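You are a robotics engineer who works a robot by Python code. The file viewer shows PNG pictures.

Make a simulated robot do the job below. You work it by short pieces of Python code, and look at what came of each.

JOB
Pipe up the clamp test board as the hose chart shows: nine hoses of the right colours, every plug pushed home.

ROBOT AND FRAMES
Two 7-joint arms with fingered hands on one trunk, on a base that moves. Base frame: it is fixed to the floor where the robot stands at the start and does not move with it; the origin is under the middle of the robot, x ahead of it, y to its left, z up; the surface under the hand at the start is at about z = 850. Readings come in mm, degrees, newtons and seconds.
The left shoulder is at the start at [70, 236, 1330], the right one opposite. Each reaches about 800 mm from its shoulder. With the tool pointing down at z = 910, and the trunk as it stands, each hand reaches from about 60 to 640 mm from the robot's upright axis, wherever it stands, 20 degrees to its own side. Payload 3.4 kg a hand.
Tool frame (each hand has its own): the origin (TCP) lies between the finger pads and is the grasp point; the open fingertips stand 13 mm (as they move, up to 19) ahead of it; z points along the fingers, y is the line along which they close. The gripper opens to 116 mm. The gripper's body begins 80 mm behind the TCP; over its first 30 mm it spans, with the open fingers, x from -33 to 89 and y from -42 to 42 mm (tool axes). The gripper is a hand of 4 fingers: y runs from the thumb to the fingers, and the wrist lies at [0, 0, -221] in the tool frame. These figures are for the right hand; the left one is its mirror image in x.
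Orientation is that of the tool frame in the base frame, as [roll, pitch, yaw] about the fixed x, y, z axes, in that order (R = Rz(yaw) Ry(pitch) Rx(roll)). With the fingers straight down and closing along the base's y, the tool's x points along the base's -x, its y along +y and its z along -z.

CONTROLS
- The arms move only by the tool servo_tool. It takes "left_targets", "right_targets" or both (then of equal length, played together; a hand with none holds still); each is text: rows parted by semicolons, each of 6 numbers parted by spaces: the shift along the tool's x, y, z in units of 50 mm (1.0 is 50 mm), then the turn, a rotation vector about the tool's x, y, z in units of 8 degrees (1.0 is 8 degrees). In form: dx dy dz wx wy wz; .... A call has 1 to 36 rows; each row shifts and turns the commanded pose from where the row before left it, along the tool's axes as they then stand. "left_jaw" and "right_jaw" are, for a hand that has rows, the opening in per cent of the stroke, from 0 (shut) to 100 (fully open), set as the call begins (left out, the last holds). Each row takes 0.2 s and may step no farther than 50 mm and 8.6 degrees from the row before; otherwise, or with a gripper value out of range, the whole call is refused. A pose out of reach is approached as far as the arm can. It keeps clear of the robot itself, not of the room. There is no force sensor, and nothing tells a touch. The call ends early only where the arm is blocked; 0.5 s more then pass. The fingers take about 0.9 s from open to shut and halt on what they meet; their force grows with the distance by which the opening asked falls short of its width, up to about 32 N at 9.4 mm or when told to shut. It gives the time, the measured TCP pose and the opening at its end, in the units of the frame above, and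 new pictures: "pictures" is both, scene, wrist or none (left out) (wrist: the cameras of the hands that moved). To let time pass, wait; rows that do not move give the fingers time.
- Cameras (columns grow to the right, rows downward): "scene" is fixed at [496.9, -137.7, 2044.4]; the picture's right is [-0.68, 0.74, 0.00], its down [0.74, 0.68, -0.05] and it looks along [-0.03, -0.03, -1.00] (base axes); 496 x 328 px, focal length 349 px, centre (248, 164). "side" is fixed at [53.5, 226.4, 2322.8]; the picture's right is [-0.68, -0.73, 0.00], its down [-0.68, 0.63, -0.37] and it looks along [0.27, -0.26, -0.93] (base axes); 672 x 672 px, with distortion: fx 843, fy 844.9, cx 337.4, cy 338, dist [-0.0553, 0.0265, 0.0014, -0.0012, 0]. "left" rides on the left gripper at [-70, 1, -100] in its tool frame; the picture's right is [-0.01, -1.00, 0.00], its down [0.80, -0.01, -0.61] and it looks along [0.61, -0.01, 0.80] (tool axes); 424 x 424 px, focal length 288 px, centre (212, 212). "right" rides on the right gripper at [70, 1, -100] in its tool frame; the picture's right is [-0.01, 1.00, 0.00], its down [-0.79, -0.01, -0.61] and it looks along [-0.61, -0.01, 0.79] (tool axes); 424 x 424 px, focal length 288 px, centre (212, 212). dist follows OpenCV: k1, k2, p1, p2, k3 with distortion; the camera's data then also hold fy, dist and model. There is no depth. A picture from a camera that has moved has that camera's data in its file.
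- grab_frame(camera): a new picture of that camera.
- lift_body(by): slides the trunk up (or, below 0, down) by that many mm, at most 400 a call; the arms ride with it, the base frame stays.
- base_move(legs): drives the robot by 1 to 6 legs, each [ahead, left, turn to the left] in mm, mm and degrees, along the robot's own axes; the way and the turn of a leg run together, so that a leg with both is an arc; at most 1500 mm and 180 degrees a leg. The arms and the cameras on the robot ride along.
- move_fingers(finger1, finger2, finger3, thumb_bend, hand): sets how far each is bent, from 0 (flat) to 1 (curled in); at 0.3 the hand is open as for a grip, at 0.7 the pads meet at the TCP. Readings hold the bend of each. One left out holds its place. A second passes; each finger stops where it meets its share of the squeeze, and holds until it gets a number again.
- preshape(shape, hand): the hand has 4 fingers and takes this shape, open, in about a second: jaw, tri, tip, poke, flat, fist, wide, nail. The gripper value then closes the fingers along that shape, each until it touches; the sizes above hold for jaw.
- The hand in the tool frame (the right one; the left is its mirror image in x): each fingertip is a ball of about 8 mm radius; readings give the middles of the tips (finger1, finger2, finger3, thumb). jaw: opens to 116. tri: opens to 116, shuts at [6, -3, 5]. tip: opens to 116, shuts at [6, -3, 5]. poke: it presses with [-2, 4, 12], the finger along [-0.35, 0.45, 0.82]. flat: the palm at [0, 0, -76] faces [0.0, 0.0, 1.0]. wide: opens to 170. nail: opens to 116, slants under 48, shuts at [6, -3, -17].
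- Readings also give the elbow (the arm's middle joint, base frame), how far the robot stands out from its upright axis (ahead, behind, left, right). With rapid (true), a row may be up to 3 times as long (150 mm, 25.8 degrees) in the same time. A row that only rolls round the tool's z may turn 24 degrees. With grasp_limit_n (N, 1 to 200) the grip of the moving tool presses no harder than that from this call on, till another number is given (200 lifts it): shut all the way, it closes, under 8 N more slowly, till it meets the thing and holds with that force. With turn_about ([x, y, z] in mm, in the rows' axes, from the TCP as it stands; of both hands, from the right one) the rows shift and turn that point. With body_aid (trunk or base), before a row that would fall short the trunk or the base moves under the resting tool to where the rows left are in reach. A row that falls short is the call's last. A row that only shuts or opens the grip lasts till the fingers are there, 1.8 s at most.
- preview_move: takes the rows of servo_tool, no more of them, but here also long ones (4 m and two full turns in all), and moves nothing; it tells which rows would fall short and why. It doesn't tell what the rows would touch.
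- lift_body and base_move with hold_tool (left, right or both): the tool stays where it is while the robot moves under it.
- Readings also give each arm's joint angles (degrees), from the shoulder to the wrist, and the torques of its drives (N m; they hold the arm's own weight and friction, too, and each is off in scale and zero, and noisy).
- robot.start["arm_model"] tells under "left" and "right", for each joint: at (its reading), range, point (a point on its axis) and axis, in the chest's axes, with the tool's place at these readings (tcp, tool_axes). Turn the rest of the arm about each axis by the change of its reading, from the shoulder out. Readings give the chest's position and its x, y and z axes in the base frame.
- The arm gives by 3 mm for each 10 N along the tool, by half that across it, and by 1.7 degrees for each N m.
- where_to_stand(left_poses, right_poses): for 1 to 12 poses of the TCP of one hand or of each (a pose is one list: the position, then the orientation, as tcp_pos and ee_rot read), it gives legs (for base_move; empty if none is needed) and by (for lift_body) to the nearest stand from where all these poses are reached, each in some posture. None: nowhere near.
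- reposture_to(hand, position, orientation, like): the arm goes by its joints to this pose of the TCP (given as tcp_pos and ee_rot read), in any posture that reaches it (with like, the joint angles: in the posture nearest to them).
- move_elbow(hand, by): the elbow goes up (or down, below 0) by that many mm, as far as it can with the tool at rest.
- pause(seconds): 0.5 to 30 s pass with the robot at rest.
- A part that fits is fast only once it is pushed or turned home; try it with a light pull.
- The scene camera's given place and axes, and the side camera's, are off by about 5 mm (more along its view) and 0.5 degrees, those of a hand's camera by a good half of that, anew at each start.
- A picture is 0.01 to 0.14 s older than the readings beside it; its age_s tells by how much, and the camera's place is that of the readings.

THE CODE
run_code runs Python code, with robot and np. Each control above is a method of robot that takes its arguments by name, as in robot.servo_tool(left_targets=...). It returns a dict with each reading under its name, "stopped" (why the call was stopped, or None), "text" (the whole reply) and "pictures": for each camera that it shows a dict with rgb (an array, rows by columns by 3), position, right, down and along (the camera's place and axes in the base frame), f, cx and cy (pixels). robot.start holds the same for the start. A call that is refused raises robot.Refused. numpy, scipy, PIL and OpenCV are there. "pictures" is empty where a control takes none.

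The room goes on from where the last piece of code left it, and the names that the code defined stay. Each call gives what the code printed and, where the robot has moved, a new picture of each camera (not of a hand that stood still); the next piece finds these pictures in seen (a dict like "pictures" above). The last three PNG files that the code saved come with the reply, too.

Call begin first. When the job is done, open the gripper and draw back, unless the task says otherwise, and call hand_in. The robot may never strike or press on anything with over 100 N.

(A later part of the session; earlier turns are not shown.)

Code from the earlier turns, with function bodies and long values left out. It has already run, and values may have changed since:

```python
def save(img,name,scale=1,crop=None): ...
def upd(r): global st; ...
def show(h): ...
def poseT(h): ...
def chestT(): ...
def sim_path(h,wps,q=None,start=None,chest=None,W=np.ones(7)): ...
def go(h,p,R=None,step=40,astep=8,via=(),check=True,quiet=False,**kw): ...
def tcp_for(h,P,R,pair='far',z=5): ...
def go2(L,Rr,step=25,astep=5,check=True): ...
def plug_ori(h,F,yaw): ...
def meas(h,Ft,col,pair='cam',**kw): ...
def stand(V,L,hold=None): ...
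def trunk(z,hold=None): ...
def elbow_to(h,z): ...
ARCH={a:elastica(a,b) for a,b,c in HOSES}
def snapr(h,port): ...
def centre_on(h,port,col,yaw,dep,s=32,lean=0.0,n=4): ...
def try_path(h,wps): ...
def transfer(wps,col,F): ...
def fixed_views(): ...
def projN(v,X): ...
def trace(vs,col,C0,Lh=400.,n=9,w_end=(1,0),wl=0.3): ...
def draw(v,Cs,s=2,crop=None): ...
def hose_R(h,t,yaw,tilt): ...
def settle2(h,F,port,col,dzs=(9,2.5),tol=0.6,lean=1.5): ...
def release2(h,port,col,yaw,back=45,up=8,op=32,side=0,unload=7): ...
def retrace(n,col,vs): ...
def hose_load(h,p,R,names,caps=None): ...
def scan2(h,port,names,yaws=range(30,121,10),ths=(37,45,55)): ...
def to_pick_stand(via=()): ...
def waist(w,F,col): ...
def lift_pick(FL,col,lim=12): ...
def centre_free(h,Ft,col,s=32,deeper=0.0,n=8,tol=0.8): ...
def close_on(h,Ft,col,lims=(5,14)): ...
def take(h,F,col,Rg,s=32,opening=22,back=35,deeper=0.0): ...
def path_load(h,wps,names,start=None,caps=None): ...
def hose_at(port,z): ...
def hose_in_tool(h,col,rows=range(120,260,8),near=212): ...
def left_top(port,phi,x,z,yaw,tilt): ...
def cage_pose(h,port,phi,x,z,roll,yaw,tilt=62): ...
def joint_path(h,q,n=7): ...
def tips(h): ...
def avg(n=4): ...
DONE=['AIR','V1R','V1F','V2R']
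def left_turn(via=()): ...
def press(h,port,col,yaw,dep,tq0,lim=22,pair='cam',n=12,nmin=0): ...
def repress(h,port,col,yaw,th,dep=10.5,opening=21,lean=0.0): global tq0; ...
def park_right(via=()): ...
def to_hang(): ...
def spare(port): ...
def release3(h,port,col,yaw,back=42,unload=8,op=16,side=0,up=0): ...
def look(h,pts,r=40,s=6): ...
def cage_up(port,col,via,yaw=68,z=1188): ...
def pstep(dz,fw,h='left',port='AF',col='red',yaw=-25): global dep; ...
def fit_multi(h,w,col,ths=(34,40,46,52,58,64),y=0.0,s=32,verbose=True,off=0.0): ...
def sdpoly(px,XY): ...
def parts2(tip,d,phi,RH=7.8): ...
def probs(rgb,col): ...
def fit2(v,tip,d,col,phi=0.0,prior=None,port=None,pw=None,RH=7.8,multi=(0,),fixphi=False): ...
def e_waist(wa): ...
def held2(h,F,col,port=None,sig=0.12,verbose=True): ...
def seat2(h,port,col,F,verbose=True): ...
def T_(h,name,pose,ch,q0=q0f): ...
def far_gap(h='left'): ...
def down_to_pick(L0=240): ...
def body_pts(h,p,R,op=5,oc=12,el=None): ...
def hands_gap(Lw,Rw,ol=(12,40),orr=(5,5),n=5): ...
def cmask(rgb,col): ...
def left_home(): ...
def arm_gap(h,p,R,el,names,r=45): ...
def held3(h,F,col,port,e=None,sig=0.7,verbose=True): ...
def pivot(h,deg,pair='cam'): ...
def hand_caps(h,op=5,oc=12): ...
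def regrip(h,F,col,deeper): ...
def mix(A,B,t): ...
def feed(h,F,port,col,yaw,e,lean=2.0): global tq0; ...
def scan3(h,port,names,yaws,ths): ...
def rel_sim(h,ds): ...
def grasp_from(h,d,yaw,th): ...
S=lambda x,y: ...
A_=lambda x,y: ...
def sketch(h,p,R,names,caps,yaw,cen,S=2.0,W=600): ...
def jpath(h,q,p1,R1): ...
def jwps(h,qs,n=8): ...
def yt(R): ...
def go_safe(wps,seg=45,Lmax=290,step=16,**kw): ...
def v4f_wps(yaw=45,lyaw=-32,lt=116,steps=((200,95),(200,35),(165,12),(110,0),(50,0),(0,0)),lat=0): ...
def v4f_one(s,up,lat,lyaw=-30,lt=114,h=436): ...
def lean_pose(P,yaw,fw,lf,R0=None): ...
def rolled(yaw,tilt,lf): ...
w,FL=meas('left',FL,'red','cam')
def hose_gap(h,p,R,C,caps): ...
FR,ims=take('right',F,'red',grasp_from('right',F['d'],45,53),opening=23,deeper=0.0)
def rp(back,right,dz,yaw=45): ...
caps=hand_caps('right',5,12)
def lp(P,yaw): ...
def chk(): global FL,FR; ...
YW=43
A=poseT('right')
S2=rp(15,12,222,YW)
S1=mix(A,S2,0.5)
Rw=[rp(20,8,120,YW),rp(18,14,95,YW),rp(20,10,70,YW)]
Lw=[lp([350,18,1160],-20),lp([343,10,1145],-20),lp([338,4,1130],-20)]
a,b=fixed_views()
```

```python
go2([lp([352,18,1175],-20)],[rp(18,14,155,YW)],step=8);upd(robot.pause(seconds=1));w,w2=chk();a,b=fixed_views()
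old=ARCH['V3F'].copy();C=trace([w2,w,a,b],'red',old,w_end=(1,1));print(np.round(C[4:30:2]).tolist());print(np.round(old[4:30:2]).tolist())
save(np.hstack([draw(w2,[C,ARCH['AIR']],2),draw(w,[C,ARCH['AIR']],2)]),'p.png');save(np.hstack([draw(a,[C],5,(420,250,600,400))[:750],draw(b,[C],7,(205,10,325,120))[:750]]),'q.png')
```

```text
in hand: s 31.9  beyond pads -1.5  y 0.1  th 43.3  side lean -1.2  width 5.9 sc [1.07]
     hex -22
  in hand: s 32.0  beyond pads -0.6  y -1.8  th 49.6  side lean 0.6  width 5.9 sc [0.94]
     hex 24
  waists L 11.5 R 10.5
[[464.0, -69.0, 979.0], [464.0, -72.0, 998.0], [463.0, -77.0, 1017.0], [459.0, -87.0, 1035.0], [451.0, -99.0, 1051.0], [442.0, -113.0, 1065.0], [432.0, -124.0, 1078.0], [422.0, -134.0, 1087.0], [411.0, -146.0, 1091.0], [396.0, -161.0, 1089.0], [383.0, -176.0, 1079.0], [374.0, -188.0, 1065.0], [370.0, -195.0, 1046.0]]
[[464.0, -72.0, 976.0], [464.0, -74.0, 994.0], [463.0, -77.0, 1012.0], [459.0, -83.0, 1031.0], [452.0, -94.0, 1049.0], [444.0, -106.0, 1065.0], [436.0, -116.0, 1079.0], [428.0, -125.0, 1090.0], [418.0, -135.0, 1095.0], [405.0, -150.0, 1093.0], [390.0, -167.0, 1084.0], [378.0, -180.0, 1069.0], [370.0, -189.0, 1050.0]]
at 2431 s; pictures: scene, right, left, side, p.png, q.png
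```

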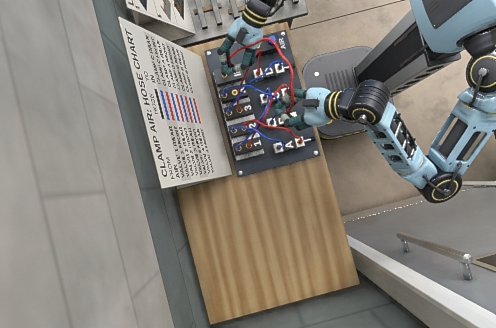

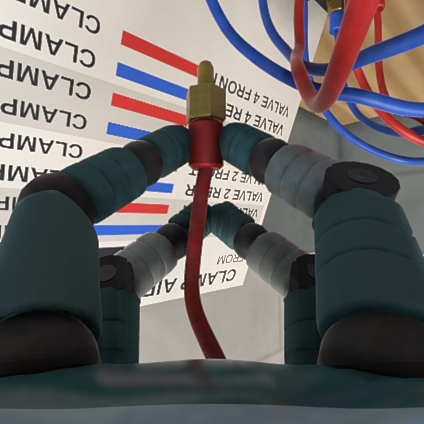

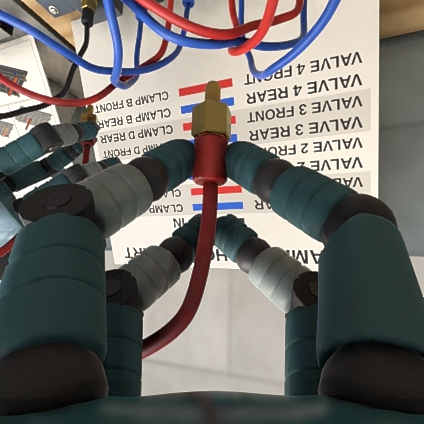

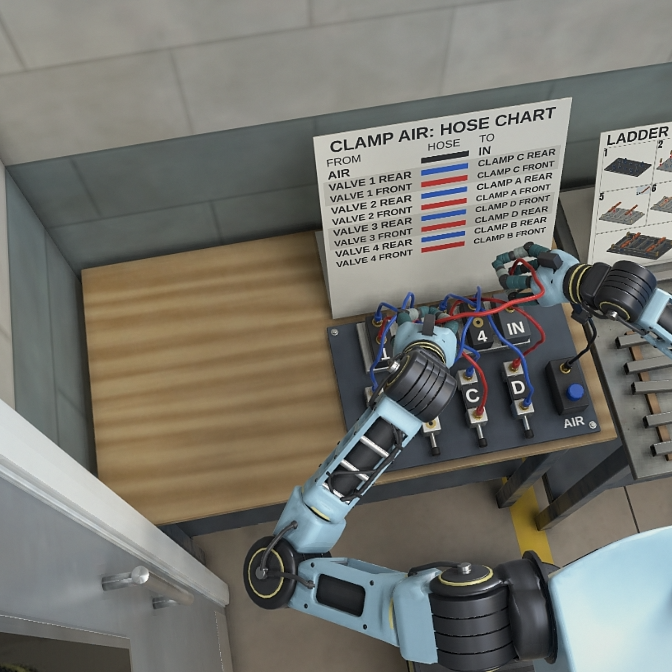

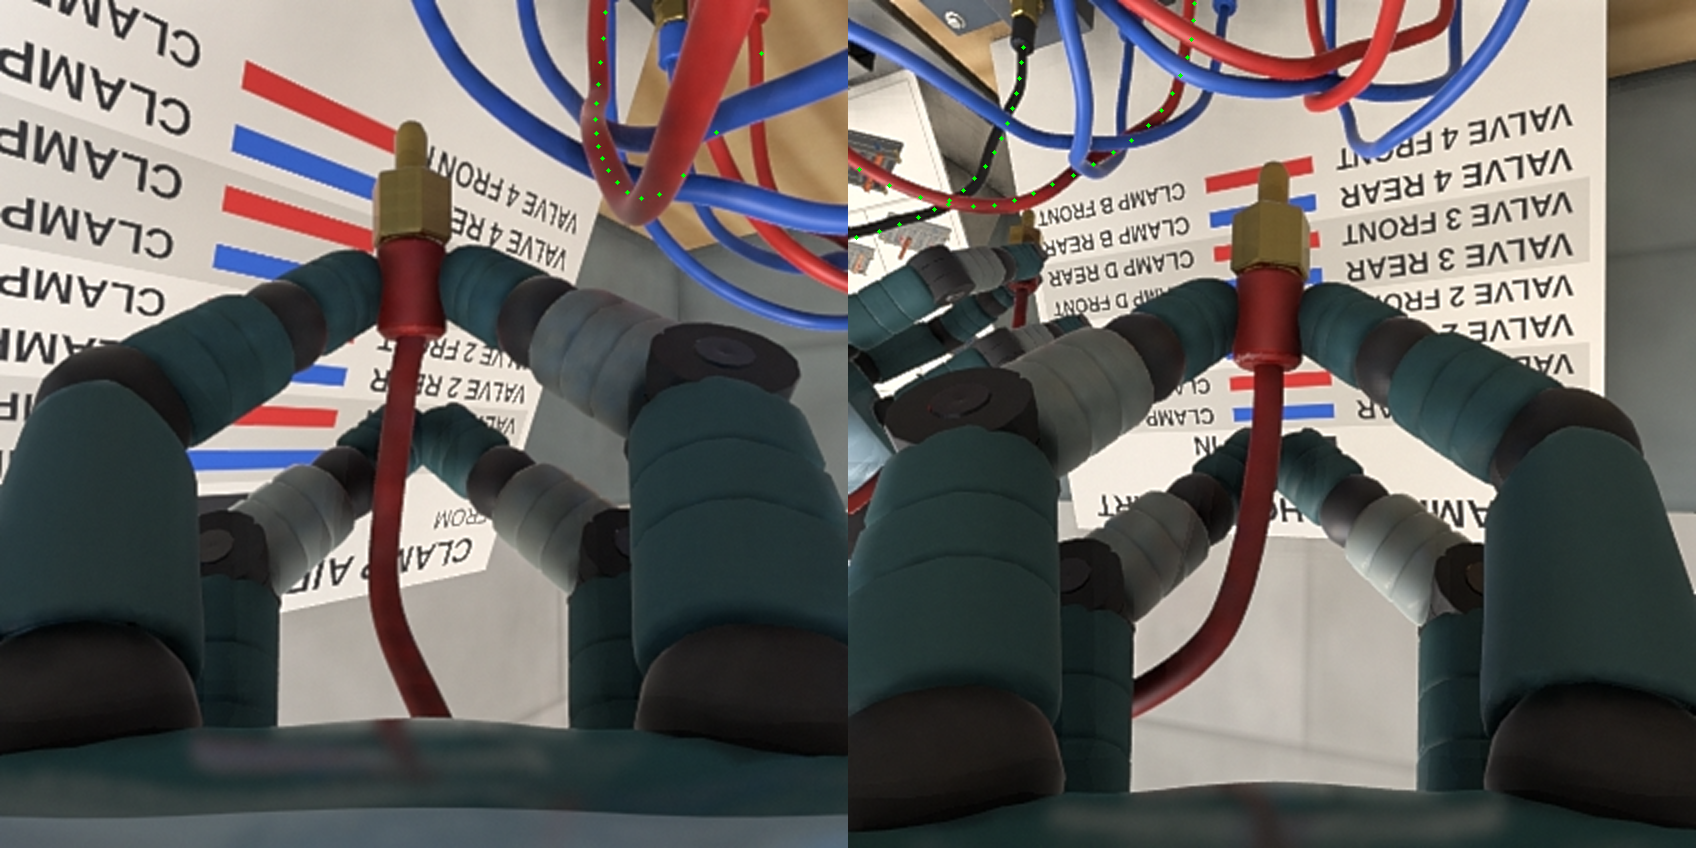

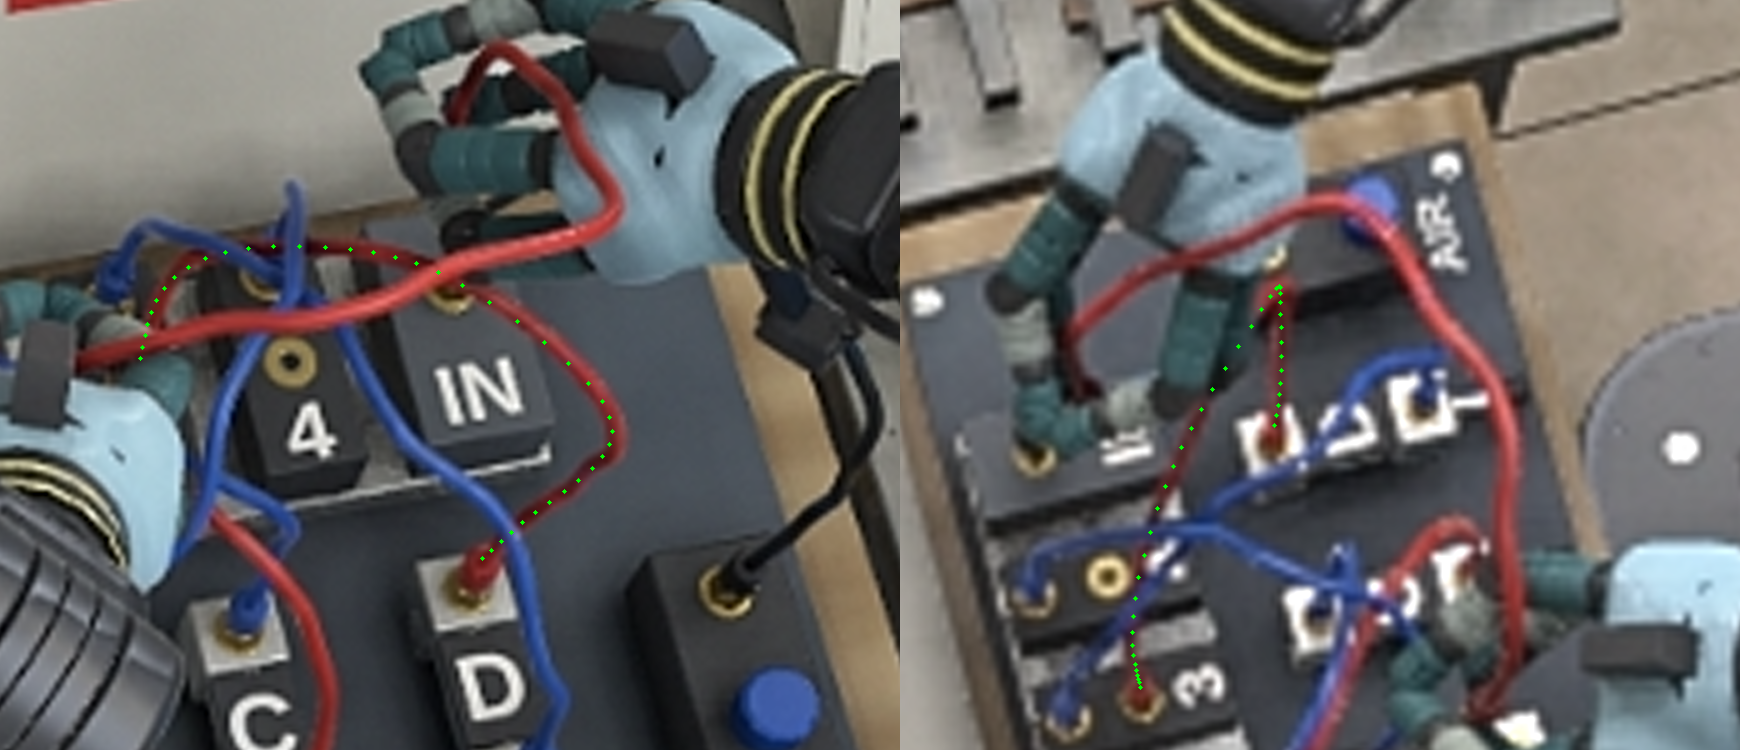

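```python
ARCH['V3F']=C
for yaw in (43,49):
  for back in (-5,8,20):
    print('yaw',yaw,'back',back)
    for dz in (145,130,115,100,85,70,55,40,25):
        row=[]
        for right in (-12,-4,4,14,24,32,40):
            p,R=rp(back,right,dz,yaw);g=[hose_load('right',p,R,[n],caps)[1] for n in ('AIR','V3F','V4R')];row.append('%3d:%3d,%3d,%3d'%(right,*np.clip(g,-99,30)))
        print('  %3d '%dz+' |'.join(row))
```

```text
yaw 43 back -5
  145 -12: 30, 11,  0 | -4: 28, 10,  5 |  4: 22, 11, 10 | 14: 14, 12, 18 | 24:  7, 14, 25 | 32:  4, 17, 30 | 40:  2, 22, 30
  130 -12: 30,  0, -7 | -4: 24, -1, -3 |  4: 17,  0,  2 | 14:  7,  0,  9 | 24: -1,  2, 17 | 32: -7,  7, 24 | 40:-11, 14, 30
  115 -12: 30,-10,  1 | -4: 25,-11, -1 |  4: 17,-11,  0 | 14:  8,-12,  4 | 24:  0, -5, 11 | 32: -7,  2, 18 | 40:-12, 10, 24
  100 -12: 30, -6, -5 | -4: 27, -4, -2 |  4: 23, -5,  1 | 14: 15,-12,  2 | 24:  8, -2,  7 | 32:  2,  5, 12 | 40: -4, 13, 19
   85 -12: 27,-14, -9 | -4: 20,-18,-10 |  4: 15,-17, -9 | 14:  8, -9, -2 | 24:  4,  0,  4 | 32:  2,  7,  9 | 40: -3, 15, 15
   70 -12: 23,-17, -4 | -4: 15,-24, -1 |  4:  8,-21, -7 | 14:  0,-11, -9 | 24: -5, -1, -1 | 32: -8,  6,  4 | 40: -9, 14, 10
   55 -12: 21,-25, -8 | -4: 14,-24, -5 |  4:  6,-21, -2 | 14: -3,-11, -8 | 24:-12, -1, -7 | 32:-18,  6,  0 | 40:-20, 14,  5
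   40 -12: 17,-34, -7 | -4:  9,-26, -7 |  4:  2,-18, -7 | 14: -6, -8, -4 | 24:-15,  1, -8 | 32:-22,  8, -4 | 40:-28, 16,  2
   25 -12: 14,-35, -2 | -4:  6,-27, -6 |  4: -1,-19,-10 | 14:-10, -9, -5 | 24:-20,  0, -8 | 32:-27,  8, -8 | 40:-35, 16, -2
yaw 43 back 8
  145 -12: 30,  3,  5 | -4: 25,  2, 10 |  4: 19,  3, 15 | 14: 11,  6, 23 | 24:  4, 10, 30 | 32:  1, 14, 30 | 40:  0, 19, 30
  130 -12: 29, -8,  4 | -4: 21, -9,  7 |  4: 13, -8, 11 | 14:  4, -5, 17 | 24: -5, -2, 24 | 32:-11,  4, 29 | 40:-14, 11, 30
  115 -12: 30, -2,  2 | -4: 22, -4,  7 |  4: 15, -4, 11 | 14:  6,-13, 15 | 24: -2, -4, 20 | 32: -7,  3, 25 | 40: -9, 11, 30
  100 -12: 26,  0, -9 | -4: 20, -1, -3 |  4: 15, -5,  1 | 14: 10,-12,  9 | 24:  7, -3, 17 | 32:  0,  4, 22 | 40: -7, 12, 27
   85 -12: 21,-11, -6 | -4: 14,-15,-10 |  4:  8,-14, -4 | 14:  1, -8,  2 | 24: -3,  0,  9 | 32: -5,  6, 16 | 40: -6, 14, 22
   70 -12: 18,-15, -7 | -4: 11,-23, -7 |  4:  3,-22, -7 | 14: -5,-12, -2 | 24:-13, -2,  4 | 32:-16,  5, 10 | 40:-16, 13, 16
   55 -12: 18,-20,  0 | -4: 10,-24, -5 |  4:  3,-22, -6 | 14: -5,-13, -6 | 24:-15, -3,  1 | 32:-23,  4,  7 | 40:-26, 12, 12
   40 -12: 14,-31,  2 | -4:  7,-25,  0 |  4:  0,-18, -4 | 14: -9,-10, -4 | 24:-19, -1, -1 | 32:-26,  6,  4 | 40:-33, 13,  9
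   25 -12: 12,-36,  7 | -4:  4,-28,  4 |  4: -3,-20,  0 | 14:-13,-10, -2 | 24:-22,  0, -2 | 32:-30,  7,  1 | 40:-38, 15,  6
yaw 43 back 20
  145 -12: 30, -3, 15 | -4: 24, -3, 19 |  4: 17, -1, 24 | 14:  9,  3, 30 | 24:  3,  8, 30 | 32:  1, 12, 30 | 40:  0, 18, 30
  130 -12: 27, -6, 14 | -4: 19, -8, 18 |  4: 11,-10, 21 | 14:  2, -8, 26 | 24: -7, -3, 30 | 32:-13,  3, 30 | 40:-13, 10, 30
  115 -12: 26,  4,  3 | -4: 19,  3,  9 |  4: 11, -3, 15 | 14:  2,-12, 22 | 24: -5, -5, 29 | 32: -9,  2, 30 | 40:-11, 10, 30
  100 -12: 21, -1, -3 | -4: 14, -1,  1 |  4:  8, -3,  7 | 14:  3,-13, 14 | 24:  0, -4, 22 | 32: -2,  3, 28 | 40:-10, 11, 30
   85 -12: 17,-10,  0 | -4: 10,-11,  0 |  4:  3,-11,  2 | 14: -5,-11,  9 | 24:-10, -3, 16 | 32:-12,  4, 22 | 40:-10, 12, 28
   70 -12: 15,-14,  2 | -4:  7,-22,  2 |  4:  0,-22,  2 | 14: -9,-13,  5 | 24:-18, -3, 11 | 32:-24,  4, 18 | 40:-21, 12, 23
   55 -12: 15,-15,  8 | -4:  8,-23,  5 |  4:  0,-24,  4 | 14: -8,-14,  4 | 24:-17, -4,  9 | 32:-25,  3, 14 | 40:-31, 11, 20
   40 -12: 12,-25, 13 | -4:  4,-21,  8 |  4: -2,-22,  6 | 14:-12,-14,  6 | 24:-22, -5,  8 | 32:-29,  2, 12 | 40:-37, 10, 16
   25 -12: 10,-34, 17 | -4:  2,-28, 13 |  4: -5,-20,  9 | 14:-15,-11,  9 | 24:-24, -4,  9 | 32:-32,  2, 11 | 40:-40, 10, 15
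yaw 49 back -5
  145 -12: 25,  9,  0 | -4: 19,  8,  5 |  4: 13,  9, 10 | 14:  7, 12, 17 | 24:  4, 14, 25 | 32:  4, 18, 30 | 40:  4, 24, 30
  130 -12: 20, -1, -4 | -4: 13, -2, -1 |  4:  6, -2,  2 | 14: -2, -1,  9 | 24: -8,  2, 16 | 32: -9,  9, 23 | 40: -9, 16, 29
  115 -12: 21, -9,  3 | -4: 14,-10,  0 |  4:  6,-10,  0 | 14: -2,-12,  4 | 24:-11, -2, 10 | 32:-14,  5, 16 | 40:-14, 13, 23
  100 -12: 27, -3, -6 | -4: 20, -3, -4 |  4: 13,-11,  0 | 14:  6, -6,  2 | 24:  0,  2,  6 | 32: -7,  9, 11 | 40:-10, 16, 17
   85 -12: 21,-17, -5 | -4: 16,-17, -8 |  4: 11,-11,-10 | 14:  7, -2, -2 | 24:  2,  5,  4 | 32: -5, 12,  8 | 40:-12, 19, 13
   70 -12: 16,-23, -6 | -4:  9,-22, -1 |  4:  3,-14, -5 | 14: -2, -8,-10 | 24: -5,  0, -2 | 32: -7,  8,  3 | 40:-11, 16, 10
   55 -12: 10,-23,-10 | -4:  4,-22, -5 |  4: -1,-14, -3 | 14: -8, -4, -7 | 24:-15,  3, -8 | 32:-18, 10, -2 | 40:-20, 18,  3
   40 -12:  5,-25, -7 | -4: -1,-17, -6 |  4: -8,-10, -7 | 14:-16, -1, -2 | 24:-23,  7, -8 | 32:-28, 14, -6 | 40:-31, 22,  0
   25 -12:  0,-25, -2 | -4: -6,-17, -4 |  4:-14, -9,-10 | 14:-22,  0, -4 | 24:-31, 10, -5 | 32:-37, 18,-10 | 40:-39, 26, -5
yaw 49 back 8
  145 -12: 21,  1,  7 | -4: 14,  1, 12 |  4:  9,  3, 17 | 14:  3,  7, 23 | 24:  1, 11, 30 | 32:  1, 16, 30 | 40:  1, 22, 30
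  130 -12: 16, -9,  7 | -4:  8,-10,  9 |  4:  1, -9, 12 | 14: -7, -5, 18 | 24:-13,  0, 24 | 32:-13,  8, 29 | 40:-12, 15, 30
  115 -12: 17,  0,  2 | -4: 10, -2,  6 |  4:  3, -8, 12 | 14: -4, -9, 15 | 24: -9,  0, 19 | 32:-12,  7, 24 | 40: -9, 15, 29
  100 -12: 21,  0, -8 | -4: 17, -3, -3 |  4: 13,-11,  2 | 14:  5, -6,  9 | 24: -3,  3, 16 | 32:-10, 11, 21 | 40: -6, 19, 25
   85 -12: 14,-14, -8 | -4:  8,-13, -9 |  4:  3, -9, -5 | 14:  0, -7,  1 | 24: -2,  1,  9 | 32: -9,  9, 15 | 40: -9, 17, 21
   70 -12: 10,-23, -5 | -4:  3,-22, -7 |  4: -3,-14, -7 | 14:-10, -7, -4 | 24:-13,  2,  3 | 32:-15,  9,  9 | 40:-15, 17, 15
   55 -12:  6,-23,  0 | -4:  0,-22, -4 |  4: -6,-14, -7 | 14:-14, -4, -7 | 24:-23,  5,  0 | 32:-26, 13,  5 | 40:-28, 21, 10
   40 -12:  1,-23,  3 | -4: -5,-18,  0 |  4:-12,-12, -4 | 14:-21, -3, -4 | 24:-29,  6, -3 | 32:-35, 14,  1 | 40:-40, 22,  6
   25 -12: -2,-25,  7 | -4:-10,-17,  4 |  4:-17, -9,  0 | 14:-26,  0, -3 | 24:-35,  9, -3 | 32:-39, 17, -1 | 40:-32, 24,  4
yaw 49 back 20
  145 -12: 18, -5, 18 | -4: 12, -3, 21 |  4:  6,  0, 26 | 14:  2,  5, 30 | 24:  0, 11, 30 | 32:  0, 16, 30 | 40:  1, 22, 30
  130 -12: 12, -5, 14 | -4:  5, -8, 19 |  4: -1,-12, 23 | 14:-10, -6, 28 | 24:-14,  0, 30 | 32:-14,  8, 30 | 40:-10, 16, 30
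  115 -12: 12,  6,  3 | -4:  5, -1,  9 |  4:  0, -9, 15 | 14: -7, -8, 22 | 24: -9,  0, 29 | 32: -8,  8, 30 | 40: -6, 16, 30
  100 -12: 14, -3, -2 | -4:  9, -3,  1 |  4:  6,-11,  6 | 14:  1, -6, 13 | 24: -7,  3, 21 | 32:-10, 11, 27 | 40: -3, 19, 30
   85 -12:  8,-10,  0 | -4:  2, -9,  0 |  4: -3,-12,  2 | 14: -8, -8,  8 | 24: -9,  1, 15 | 32:-12,  9, 21 | 40: -7, 17, 27
   70 -12:  5,-22,  3 | -4: -1,-21,  2 |  4: -9,-13,  2 | 14:-17, -6,  4 | 24:-21,  3, 10 | 32:-21, 11, 16 | 40:-21, 19, 22
   55 -12:  2,-23,  9 | -4: -4,-22,  5 |  4:-11,-14,  4 | 14:-19, -4,  4 | 24:-27,  5,  7 | 32:-33, 13, 13 | 40:-34, 21, 18
   40 -12: -1,-23, 13 | -4: -8,-22,  9 |  4:-16,-14,  5 | 14:-25, -4,  5 | 24:-34,  4,  6 | 32:-40, 12,  9 | 40:-35, 20, 14
   25 -12: -4,-24, 17 | -4:-12,-17, 13 |  4:-20,-12,  9 | 14:-29, -4,  7 | 24:-38,  5,  7 | 32:-35, 13,  8 | 40:-28, 20, 12
at 2431 s; pictures: none, as the robot has not moved
```

```python
res=[]
for yaw in (31,35,39,43):
  for back in (-35,-25,-15,-5):
    for right in (28,34,40,46):
        G_=np.array([[hose_load('right',*rp(back,right,dz,yaw),[n],caps)[1] for n in ('AIR','V3F','V4R')] for dz in (140,128,116,104,92)]).min(0)
        res.append((round(min(G_[0],G_[1]-1,G_[2]-2),1),yaw,back,right,np.round(G_).astype(int).tolist()))
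res.sort(key=lambda x:-x[0])
for r in res[:10]: print(r)
```

```text
(np.float64(5.1), 31, -25, 40, [5, 7, 9])
(np.float64(4.0), 31, -15, 40, [5, 5, 14])
(np.float64(1.4), 31, -35, 40, [6, 10, 3])
(np.float64(1.4), 31, -5, 40, [3, 2, 20])
(np.float64(1.4), 35, -15, 34, [4, 2, 8])
(np.float64(1.3), 35, -25, 34, [5, 4, 3])
(np.float64(0.6), 35, -35, 40, [1, 12, 3])
(np.float64(0.3), 31, -25, 34, [11, 1, 4])
(np.float64(-0.2), 31, -35, 46, [0, 15, 8])
(np.float64(-0.4), 35, -5, 34, [3, 1, 15])
at 2431 s; pictures: none, as the robot has not moved
```

```python
Rw=[rp(-22,39,158,32),rp(-22,39,92,32)];Lw=[lp([368,-5,1175],-20),lp([362,-12,1145],-20)]
print(hands_gap(Lw,Rw,ol=(5,12),orr=(5,12)),path_load('right',Rw,DONE),path_load('left',Lw,DONE))
go2(Lw,Rw,step=7,astep=2.5);w,w2=chk();show('right');a,b=fixed_views();save(a['rgb'],'p.png',4,crop=(380,220,672,450));save(b['rgb'],'q.png',7,crop=(205,0,325,130))
```

```text
[118, 118] ['F 0.0  cap0 z0 | gap 17 chart 102', 'F 0.0  cap0 z0 | gap 5 chart 78'] ['F 0.0  cap0 z0 | gap 83 chart 249', 'F 0.0  cap0 z0 | gap 62 chart 244']
  in hand: s 31.7  beyond pads -1.9  y 0.1  th 42.3  side lean -1.1  width 5.9 sc [1.04]
     hex -21
  in hand: s 31.7  beyond pads -1.4  y -1.8  th 48.9  side lean 0.5  width 5.9 sc [1.01]
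     hex 20
  waists L 11.3 R 10.4
right T [ 510.7 -142.4 1052. ] x [-0.54, -0.35, -0.76] z [0.65, 0.4, -0.65] w 5.9 q [42.3, 10.6, -50.1, 79.1, -155.2, 52.1, 106.1] elb [ 139.  -434.1 1161.6]
at 2439 s; pictures: scene, right, left, side, p.png, q.png
```

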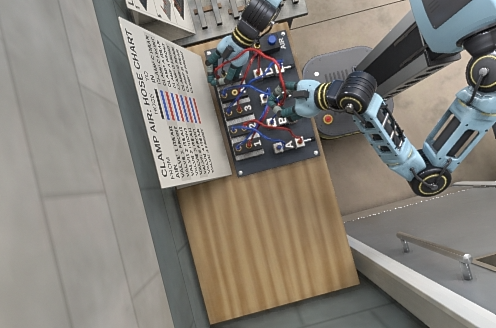

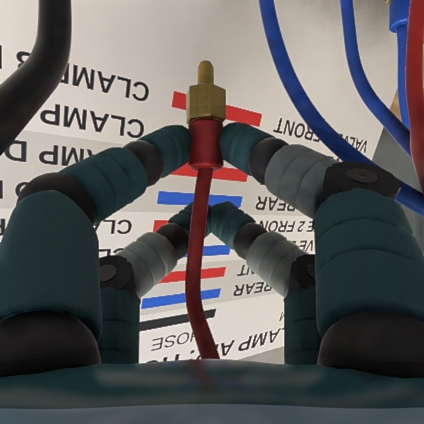

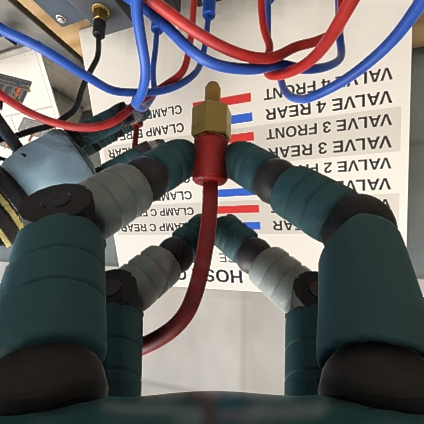

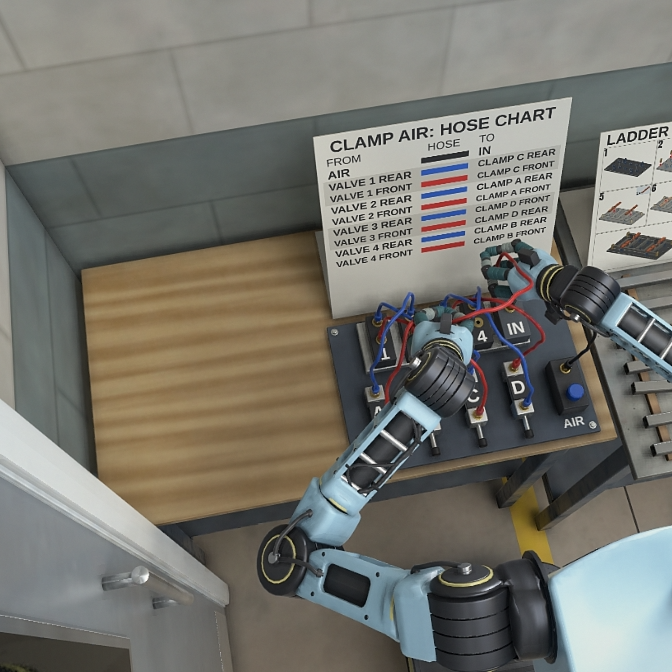

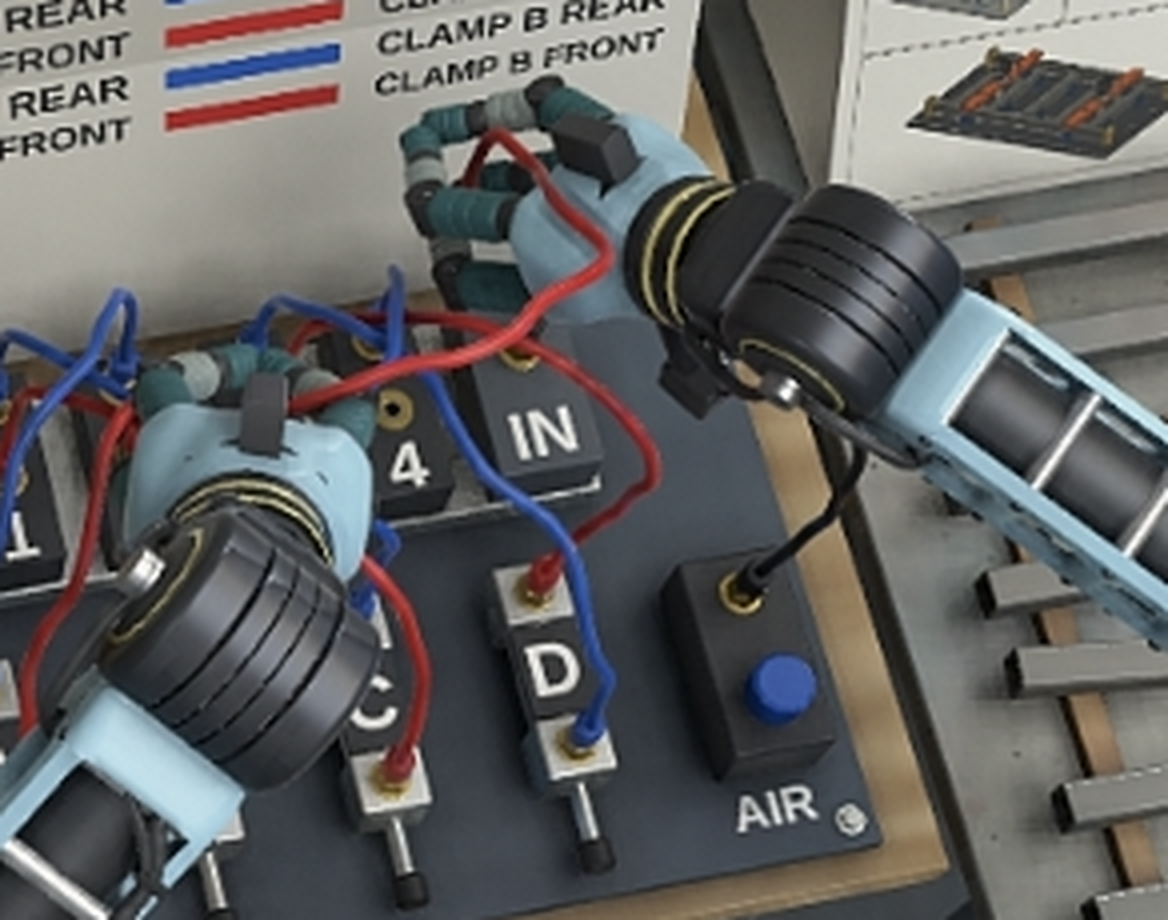

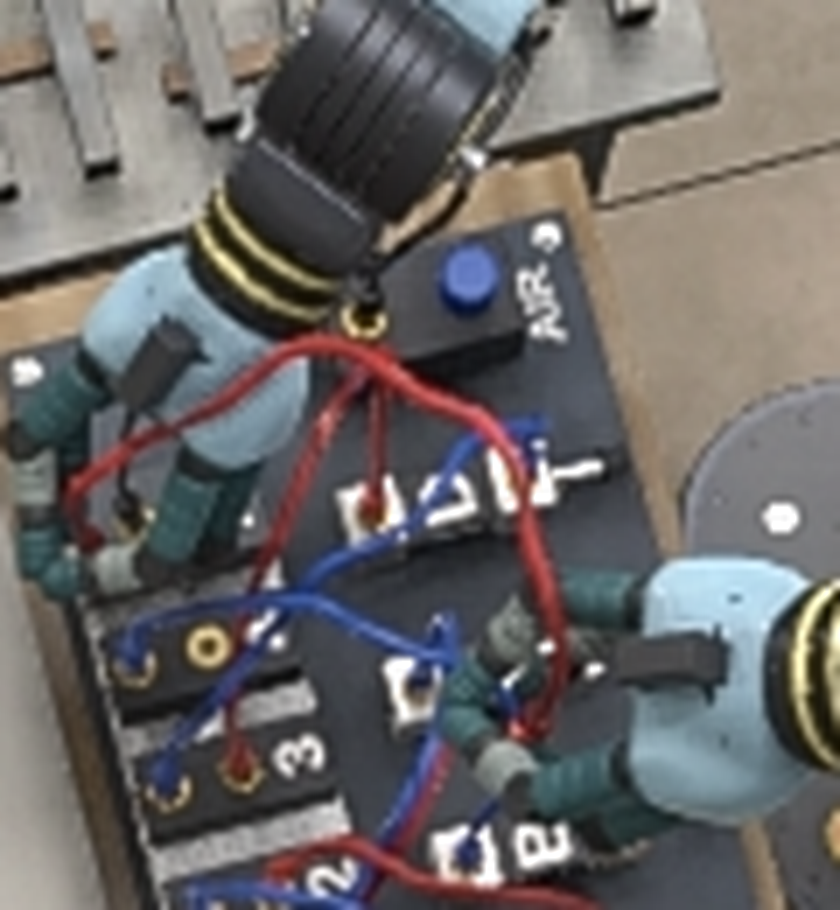

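```python
Rw=[rp(5,24,86,37),rp(20,0,76,42)];Lw=[lp([350,-5,1135],-20),lp([338,4,1128],-20)]
print(hands_gap(Lw,Rw,ol=(5,12),orr=(5,12)),path_load('right',Rw,['AIR','V4R']),path_load('left',Lw,DONE))
go2(Lw,Rw,step=6,astep=2);w,w2=chk();show('right');a,b=fixed_views();save(a['rgb'],'p.png',4,crop=(380,220,672,450));save(b['rgb'],'q.png',7,crop=(205,0,325,130))
```

```text
[123, 125] ['F 0.0 AIR cap5 z1070 | gap -0 chart 87', 'F 0.0 V4R cap6 z1051 | gap 0 chart 114'] ['F 0.0  cap0 z0 | gap 54 chart 247', 'F 0.0  cap0 z0 | gap 49 chart 255']
  in hand: s 31.7  beyond pads -1.8  y 0.0  th 42.5  side lean -1.2  width 5.9 sc [1.04]
     hex -22
  in hand: s 32.0  beyond pads -0.9  y -1.8  th 48.8  side lean 0.4  width 5.9 sc [1.05]
     hex 22
  waists L 11.4 R 10.7
right T [ 456.7 -135.3 1035. ] x [-0.49, -0.45, -0.75] z [0.56, 0.5, -0.66] w 5.9 q [37.4, 16.7, -52.2, 89.2, -148.4, 52.0, 98.9] elb [ 115.3 -464.6 1148.4]
at 2442 s; pictures: scene, right, left, side, p.png, q.png
```

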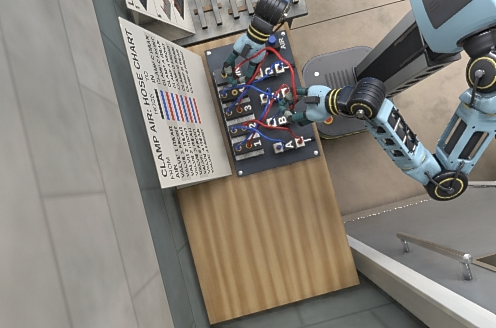

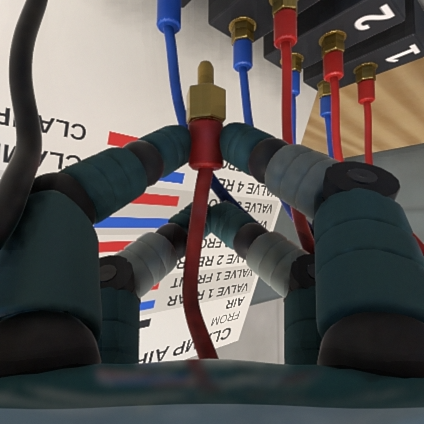

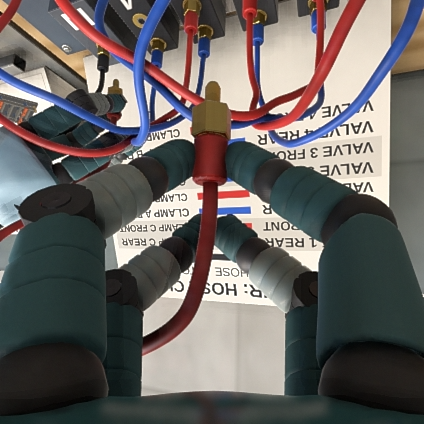

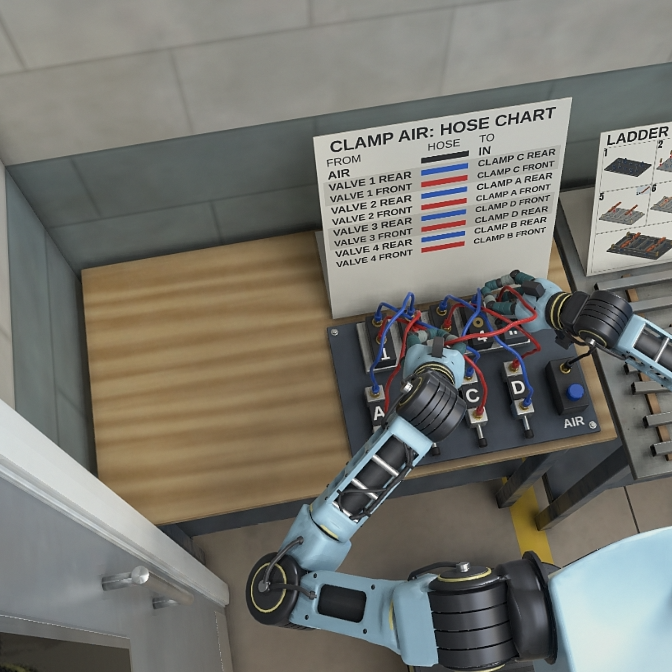

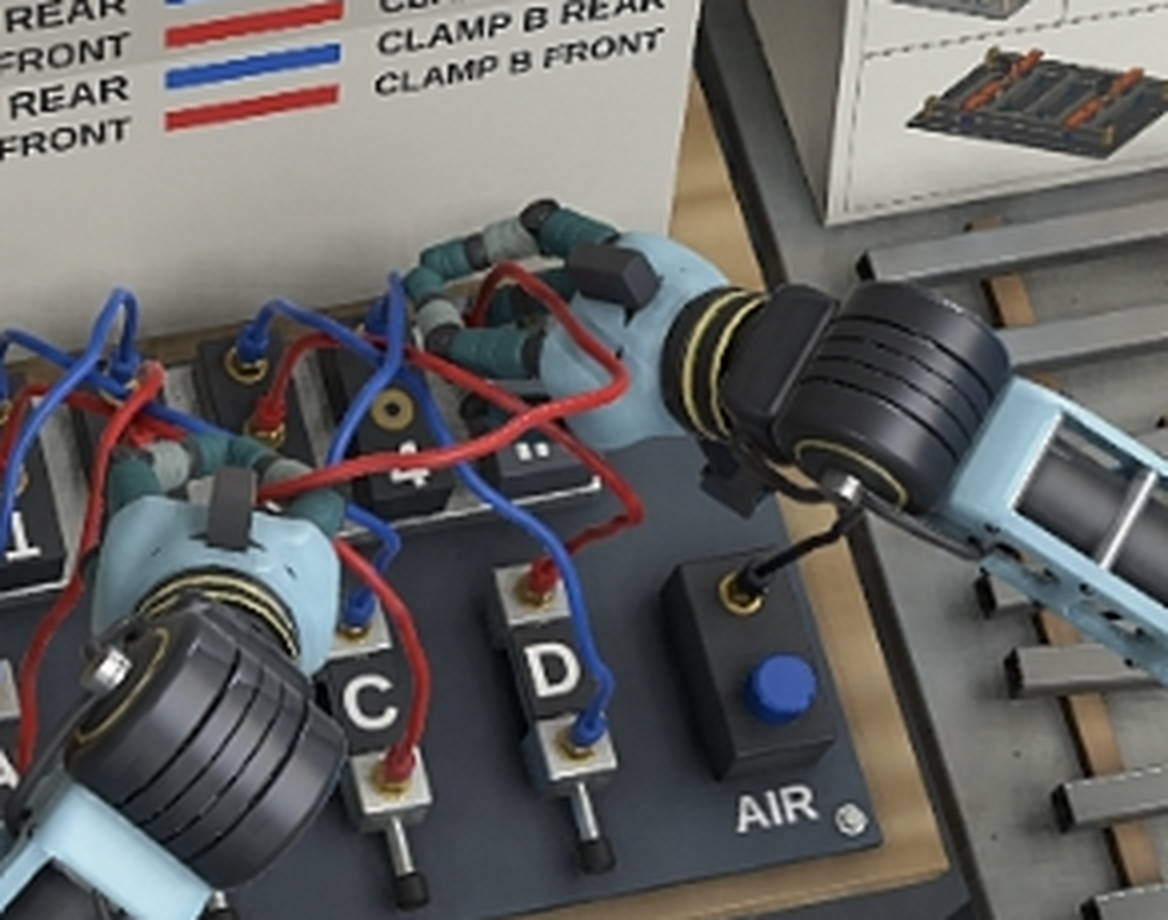

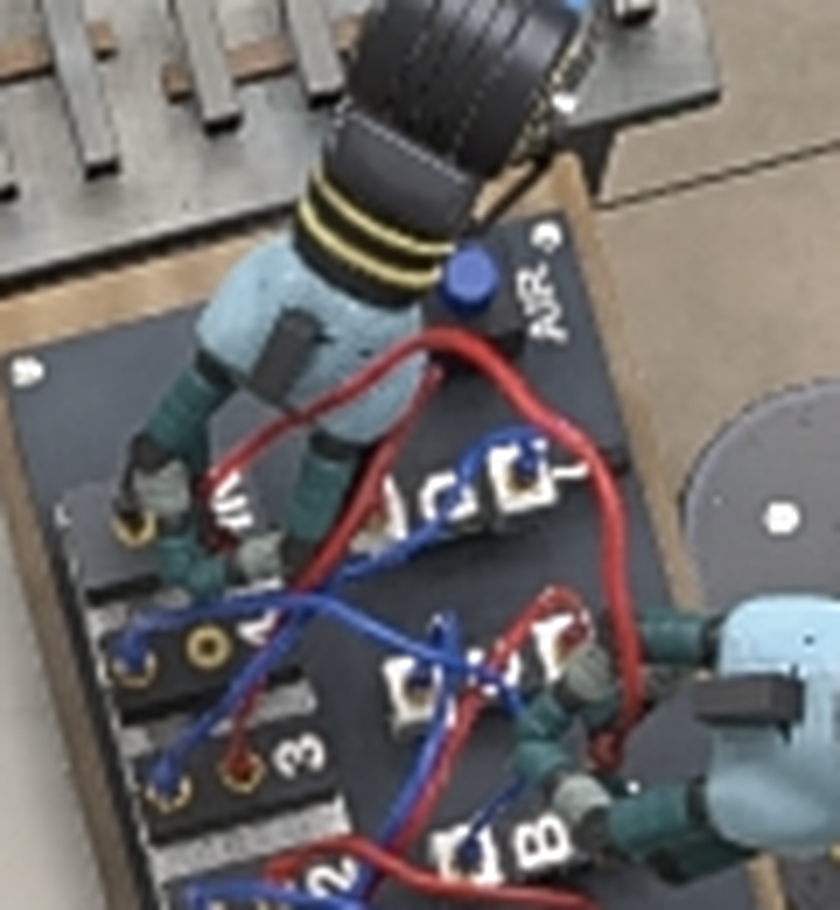

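```python
Rw=[rp(20,-4,52,42),rp(17,-3,26,42),rp(6,0,16,42)];Lw=[lp([334,2,1115],-20),lp([330,0,1100],-20),lp([330,0,1095],-20)]
print(path_load('right',Rw,['AIR','V4R']),path_load('left',Lw,DONE))
go2(Lw,Rw,step=6,astep=2);w,w2=chk();show('right');show('left');a,b=fixed_views();save(a['rgb'],'p.png',4,crop=(380,220,672,450));save(b['rgb'],'q.png',7,crop=(205,0,325,130))
```

```text
['F 0.0  cap0 z0 | gap 3 chart 118', 'F 0.0  cap0 z0 | gap 5 chart 106', 'F 0.0 AIR cap18 z1096 | gap 2 chart 93'] ['F 0.0  cap0 z0 | gap 43 chart 259', 'F 0.0  cap0 z0 | gap 38 chart 257', 'F 0.0  cap0 z0 | gap 35 chart 255']
  in hand: s 31.9  beyond pads -1.6  y 0.0  th 42.6  side lean -1.3  width 5.9 sc [1.08]
     hex -20
  in hand: s 32.0  beyond pads -1.0  y -1.6  th 49.1  side lean 0.8  width 5.9 sc [1.06]
     hex 21
  waists L 11.4 R 10.6
right T [ 464.7 -125.   973.7] x [-0.49, -0.45, -0.75] z [0.56, 0.5, -0.66] w 5.9 q [35.7, 12.2, -54.1, 76.8, -149.4, 42.3, 95.2] elb [ 116.  -441.6 1143.1]
left T [ 340.8   -4.1 1112.6] x [0.7, -0.25, 0.67] z [0.63, -0.24, -0.74] w 5.9 q [11.4, 49.1, -24.3, 137.4, 33.0, -76.4, -57.7] elb [  14.3  268.  1172.9]
at 2445 s; pictures: scene, right, left, side, p.png, q.png
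```

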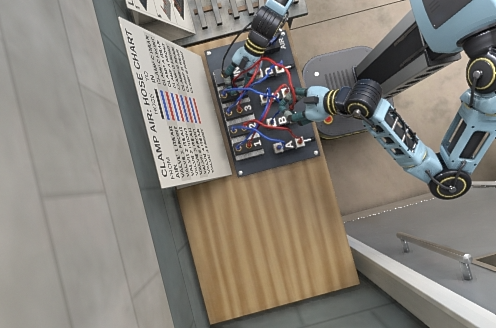

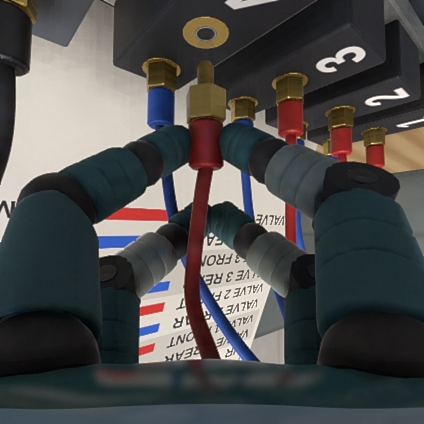

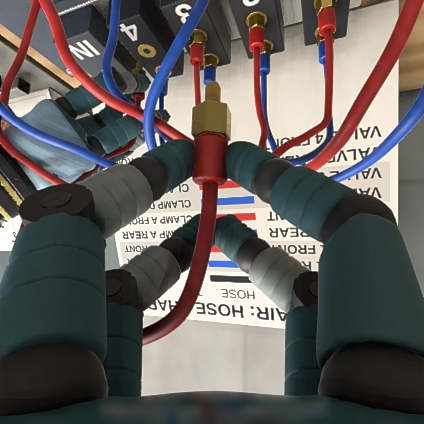

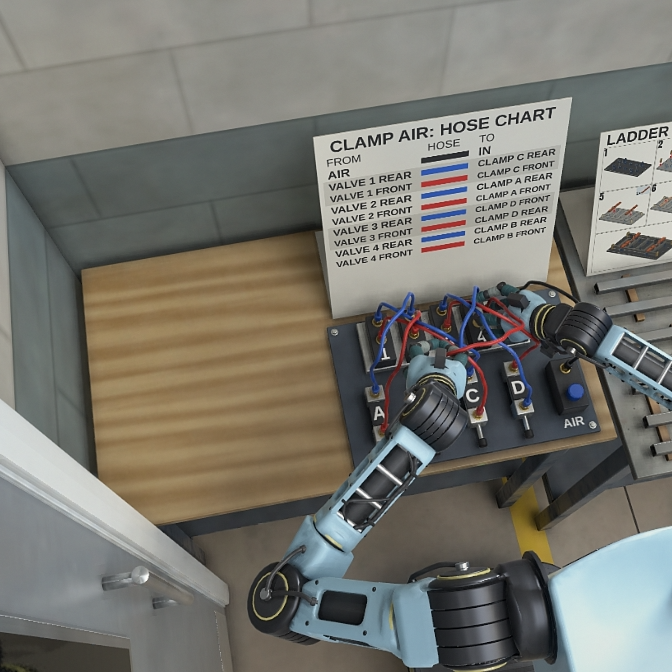

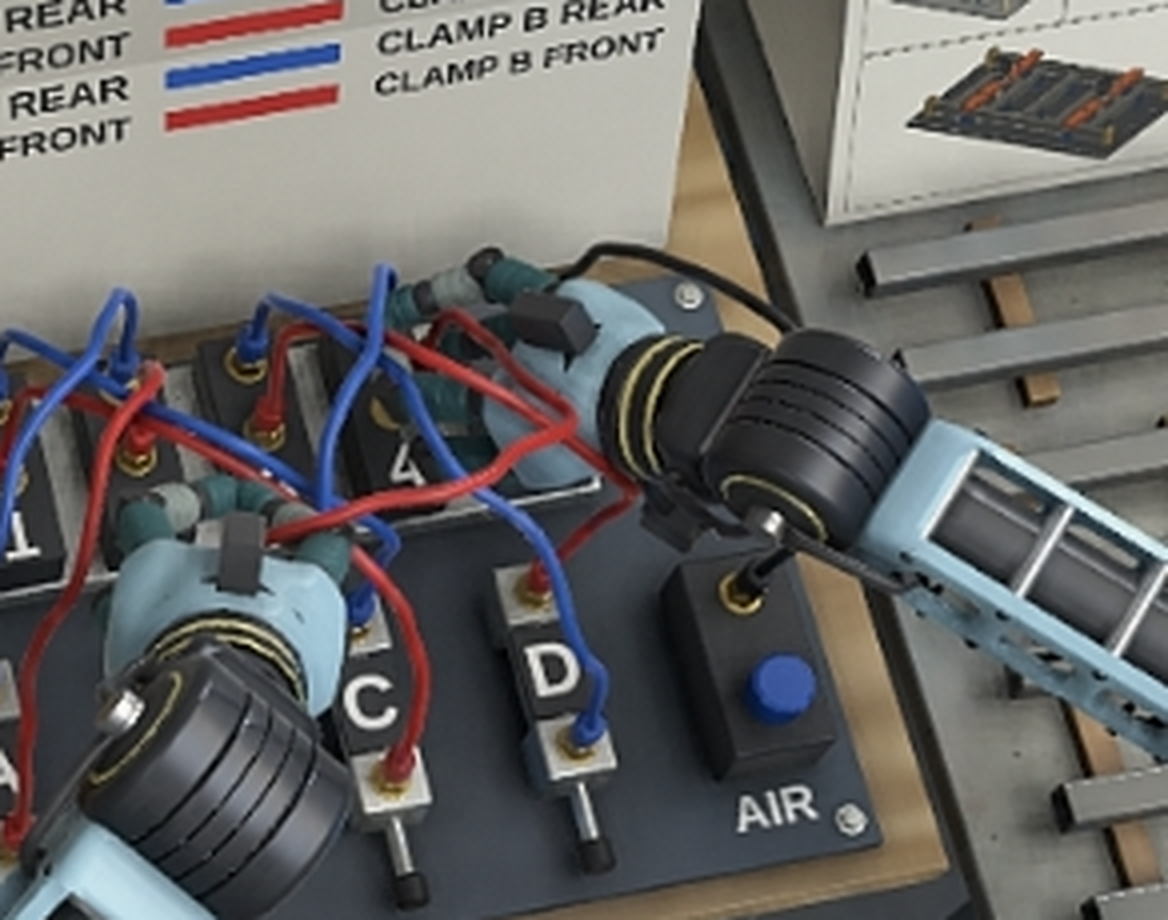

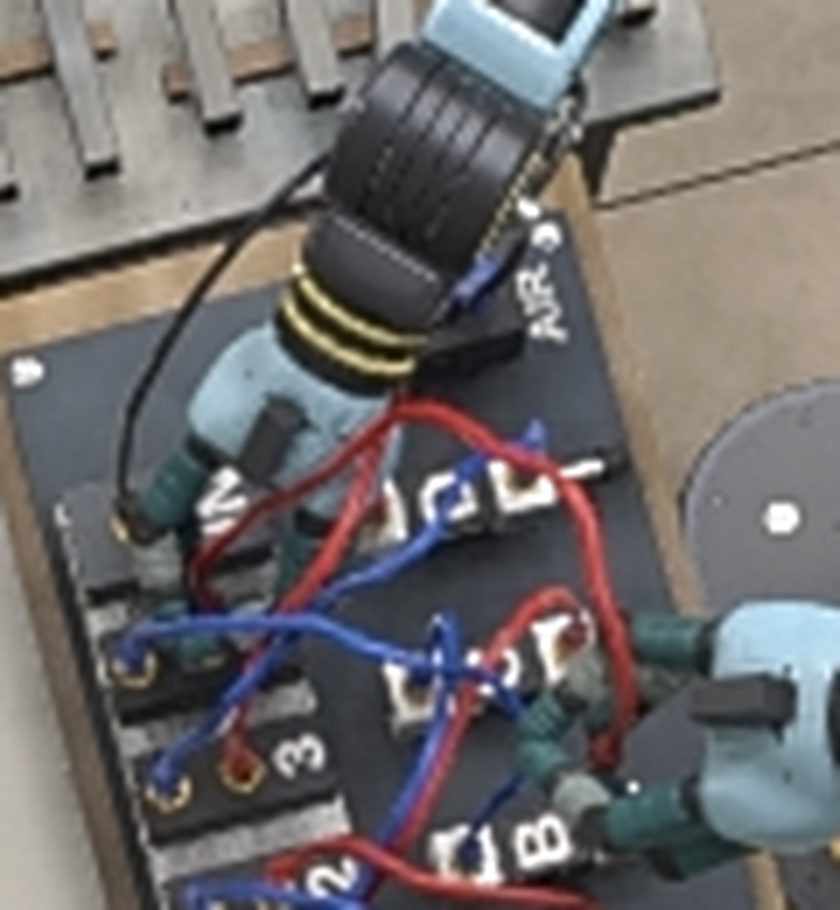

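```python
go('left',*lp([328,-4,1075],-20),step=7)
FR,dep,ims=feed('right',FR,'V4F','red',42,e=0.2,lean=1.5)
save(np.hstack(ims[-4:]),'p.png');show('right')
```

```text
ring [-1.4 -0.5] tip-port [-4.3 -3.2 15.5] lean [-0.7 -0.2]  in hand: s 32.1  beyond pads -0.6  y -1.6  th 49.2  side lean 0.8  width 5.9 sc [1.06]
ring [ 0.1 -0.8] tip-port [-0.9 -1.1  6.7] lean [-0.4 -0.4]  in hand: s 32.1  beyond pads -0.5  y -1.7  th 49.3  side lean 0.6  width 5.9 sc [1.1]
ring [-0.9 -1.1] tip-port [1.4 0.7 1.1] lean [ 0.3 -0.1]  in hand: s 32.2  beyond pads -0.4  y -1.9  th 48.6  side lean 0.3  width 5.9 sc [1.09]
ring [-1.3 -1.4] tip-port [-0.7 -0.6  2.9] lean [ 0.3 -0.3]  in hand: s 32.3  beyond pads -0.3  y -1.9  th 48.7  side lean 0.2  width 5.9 sc [1.11]
  depth -0.6 F [-1.8 -1.7  1.4] gap 22.2   in hand: s 32.0  beyond pads 1.5  y -1.7  th 49.7  side lean 0.5  width 5.9 sc []
  depth 2.1 F [-0.9 -1.1  1.4] gap 22.2   in hand: s 32.1  beyond pads -0.3  y -1.7  th 48.5  side lean 0.5  width 5.9 sc []
  depth 4.0 F [-0.5 -2.   4.7] gap 22.2   in hand: s 31.7  beyond pads -0.9  y -2.0  th 48.7  side lean -0.1  width 6.0 sc []
  depth 5.6 F [ 0.4 -1.2  5. ] gap 22.2   in hand: s 31.2  beyond pads 0.1  y -2.4  th 50.2  side lean -0.6  width 6.3 sc []
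right T [ 467.9 -121.9  953.2] x [-0.48, -0.44, -0.75] z [0.57, 0.5, -0.66] w 6.3 q [35.4, 10.1, -54.6, 71.2, -149.3, 38.1, 93.3] elb [ 113.4 -430.7 1140.6]
at 2451 s; pictures: scene, right, left, side, p.png
```

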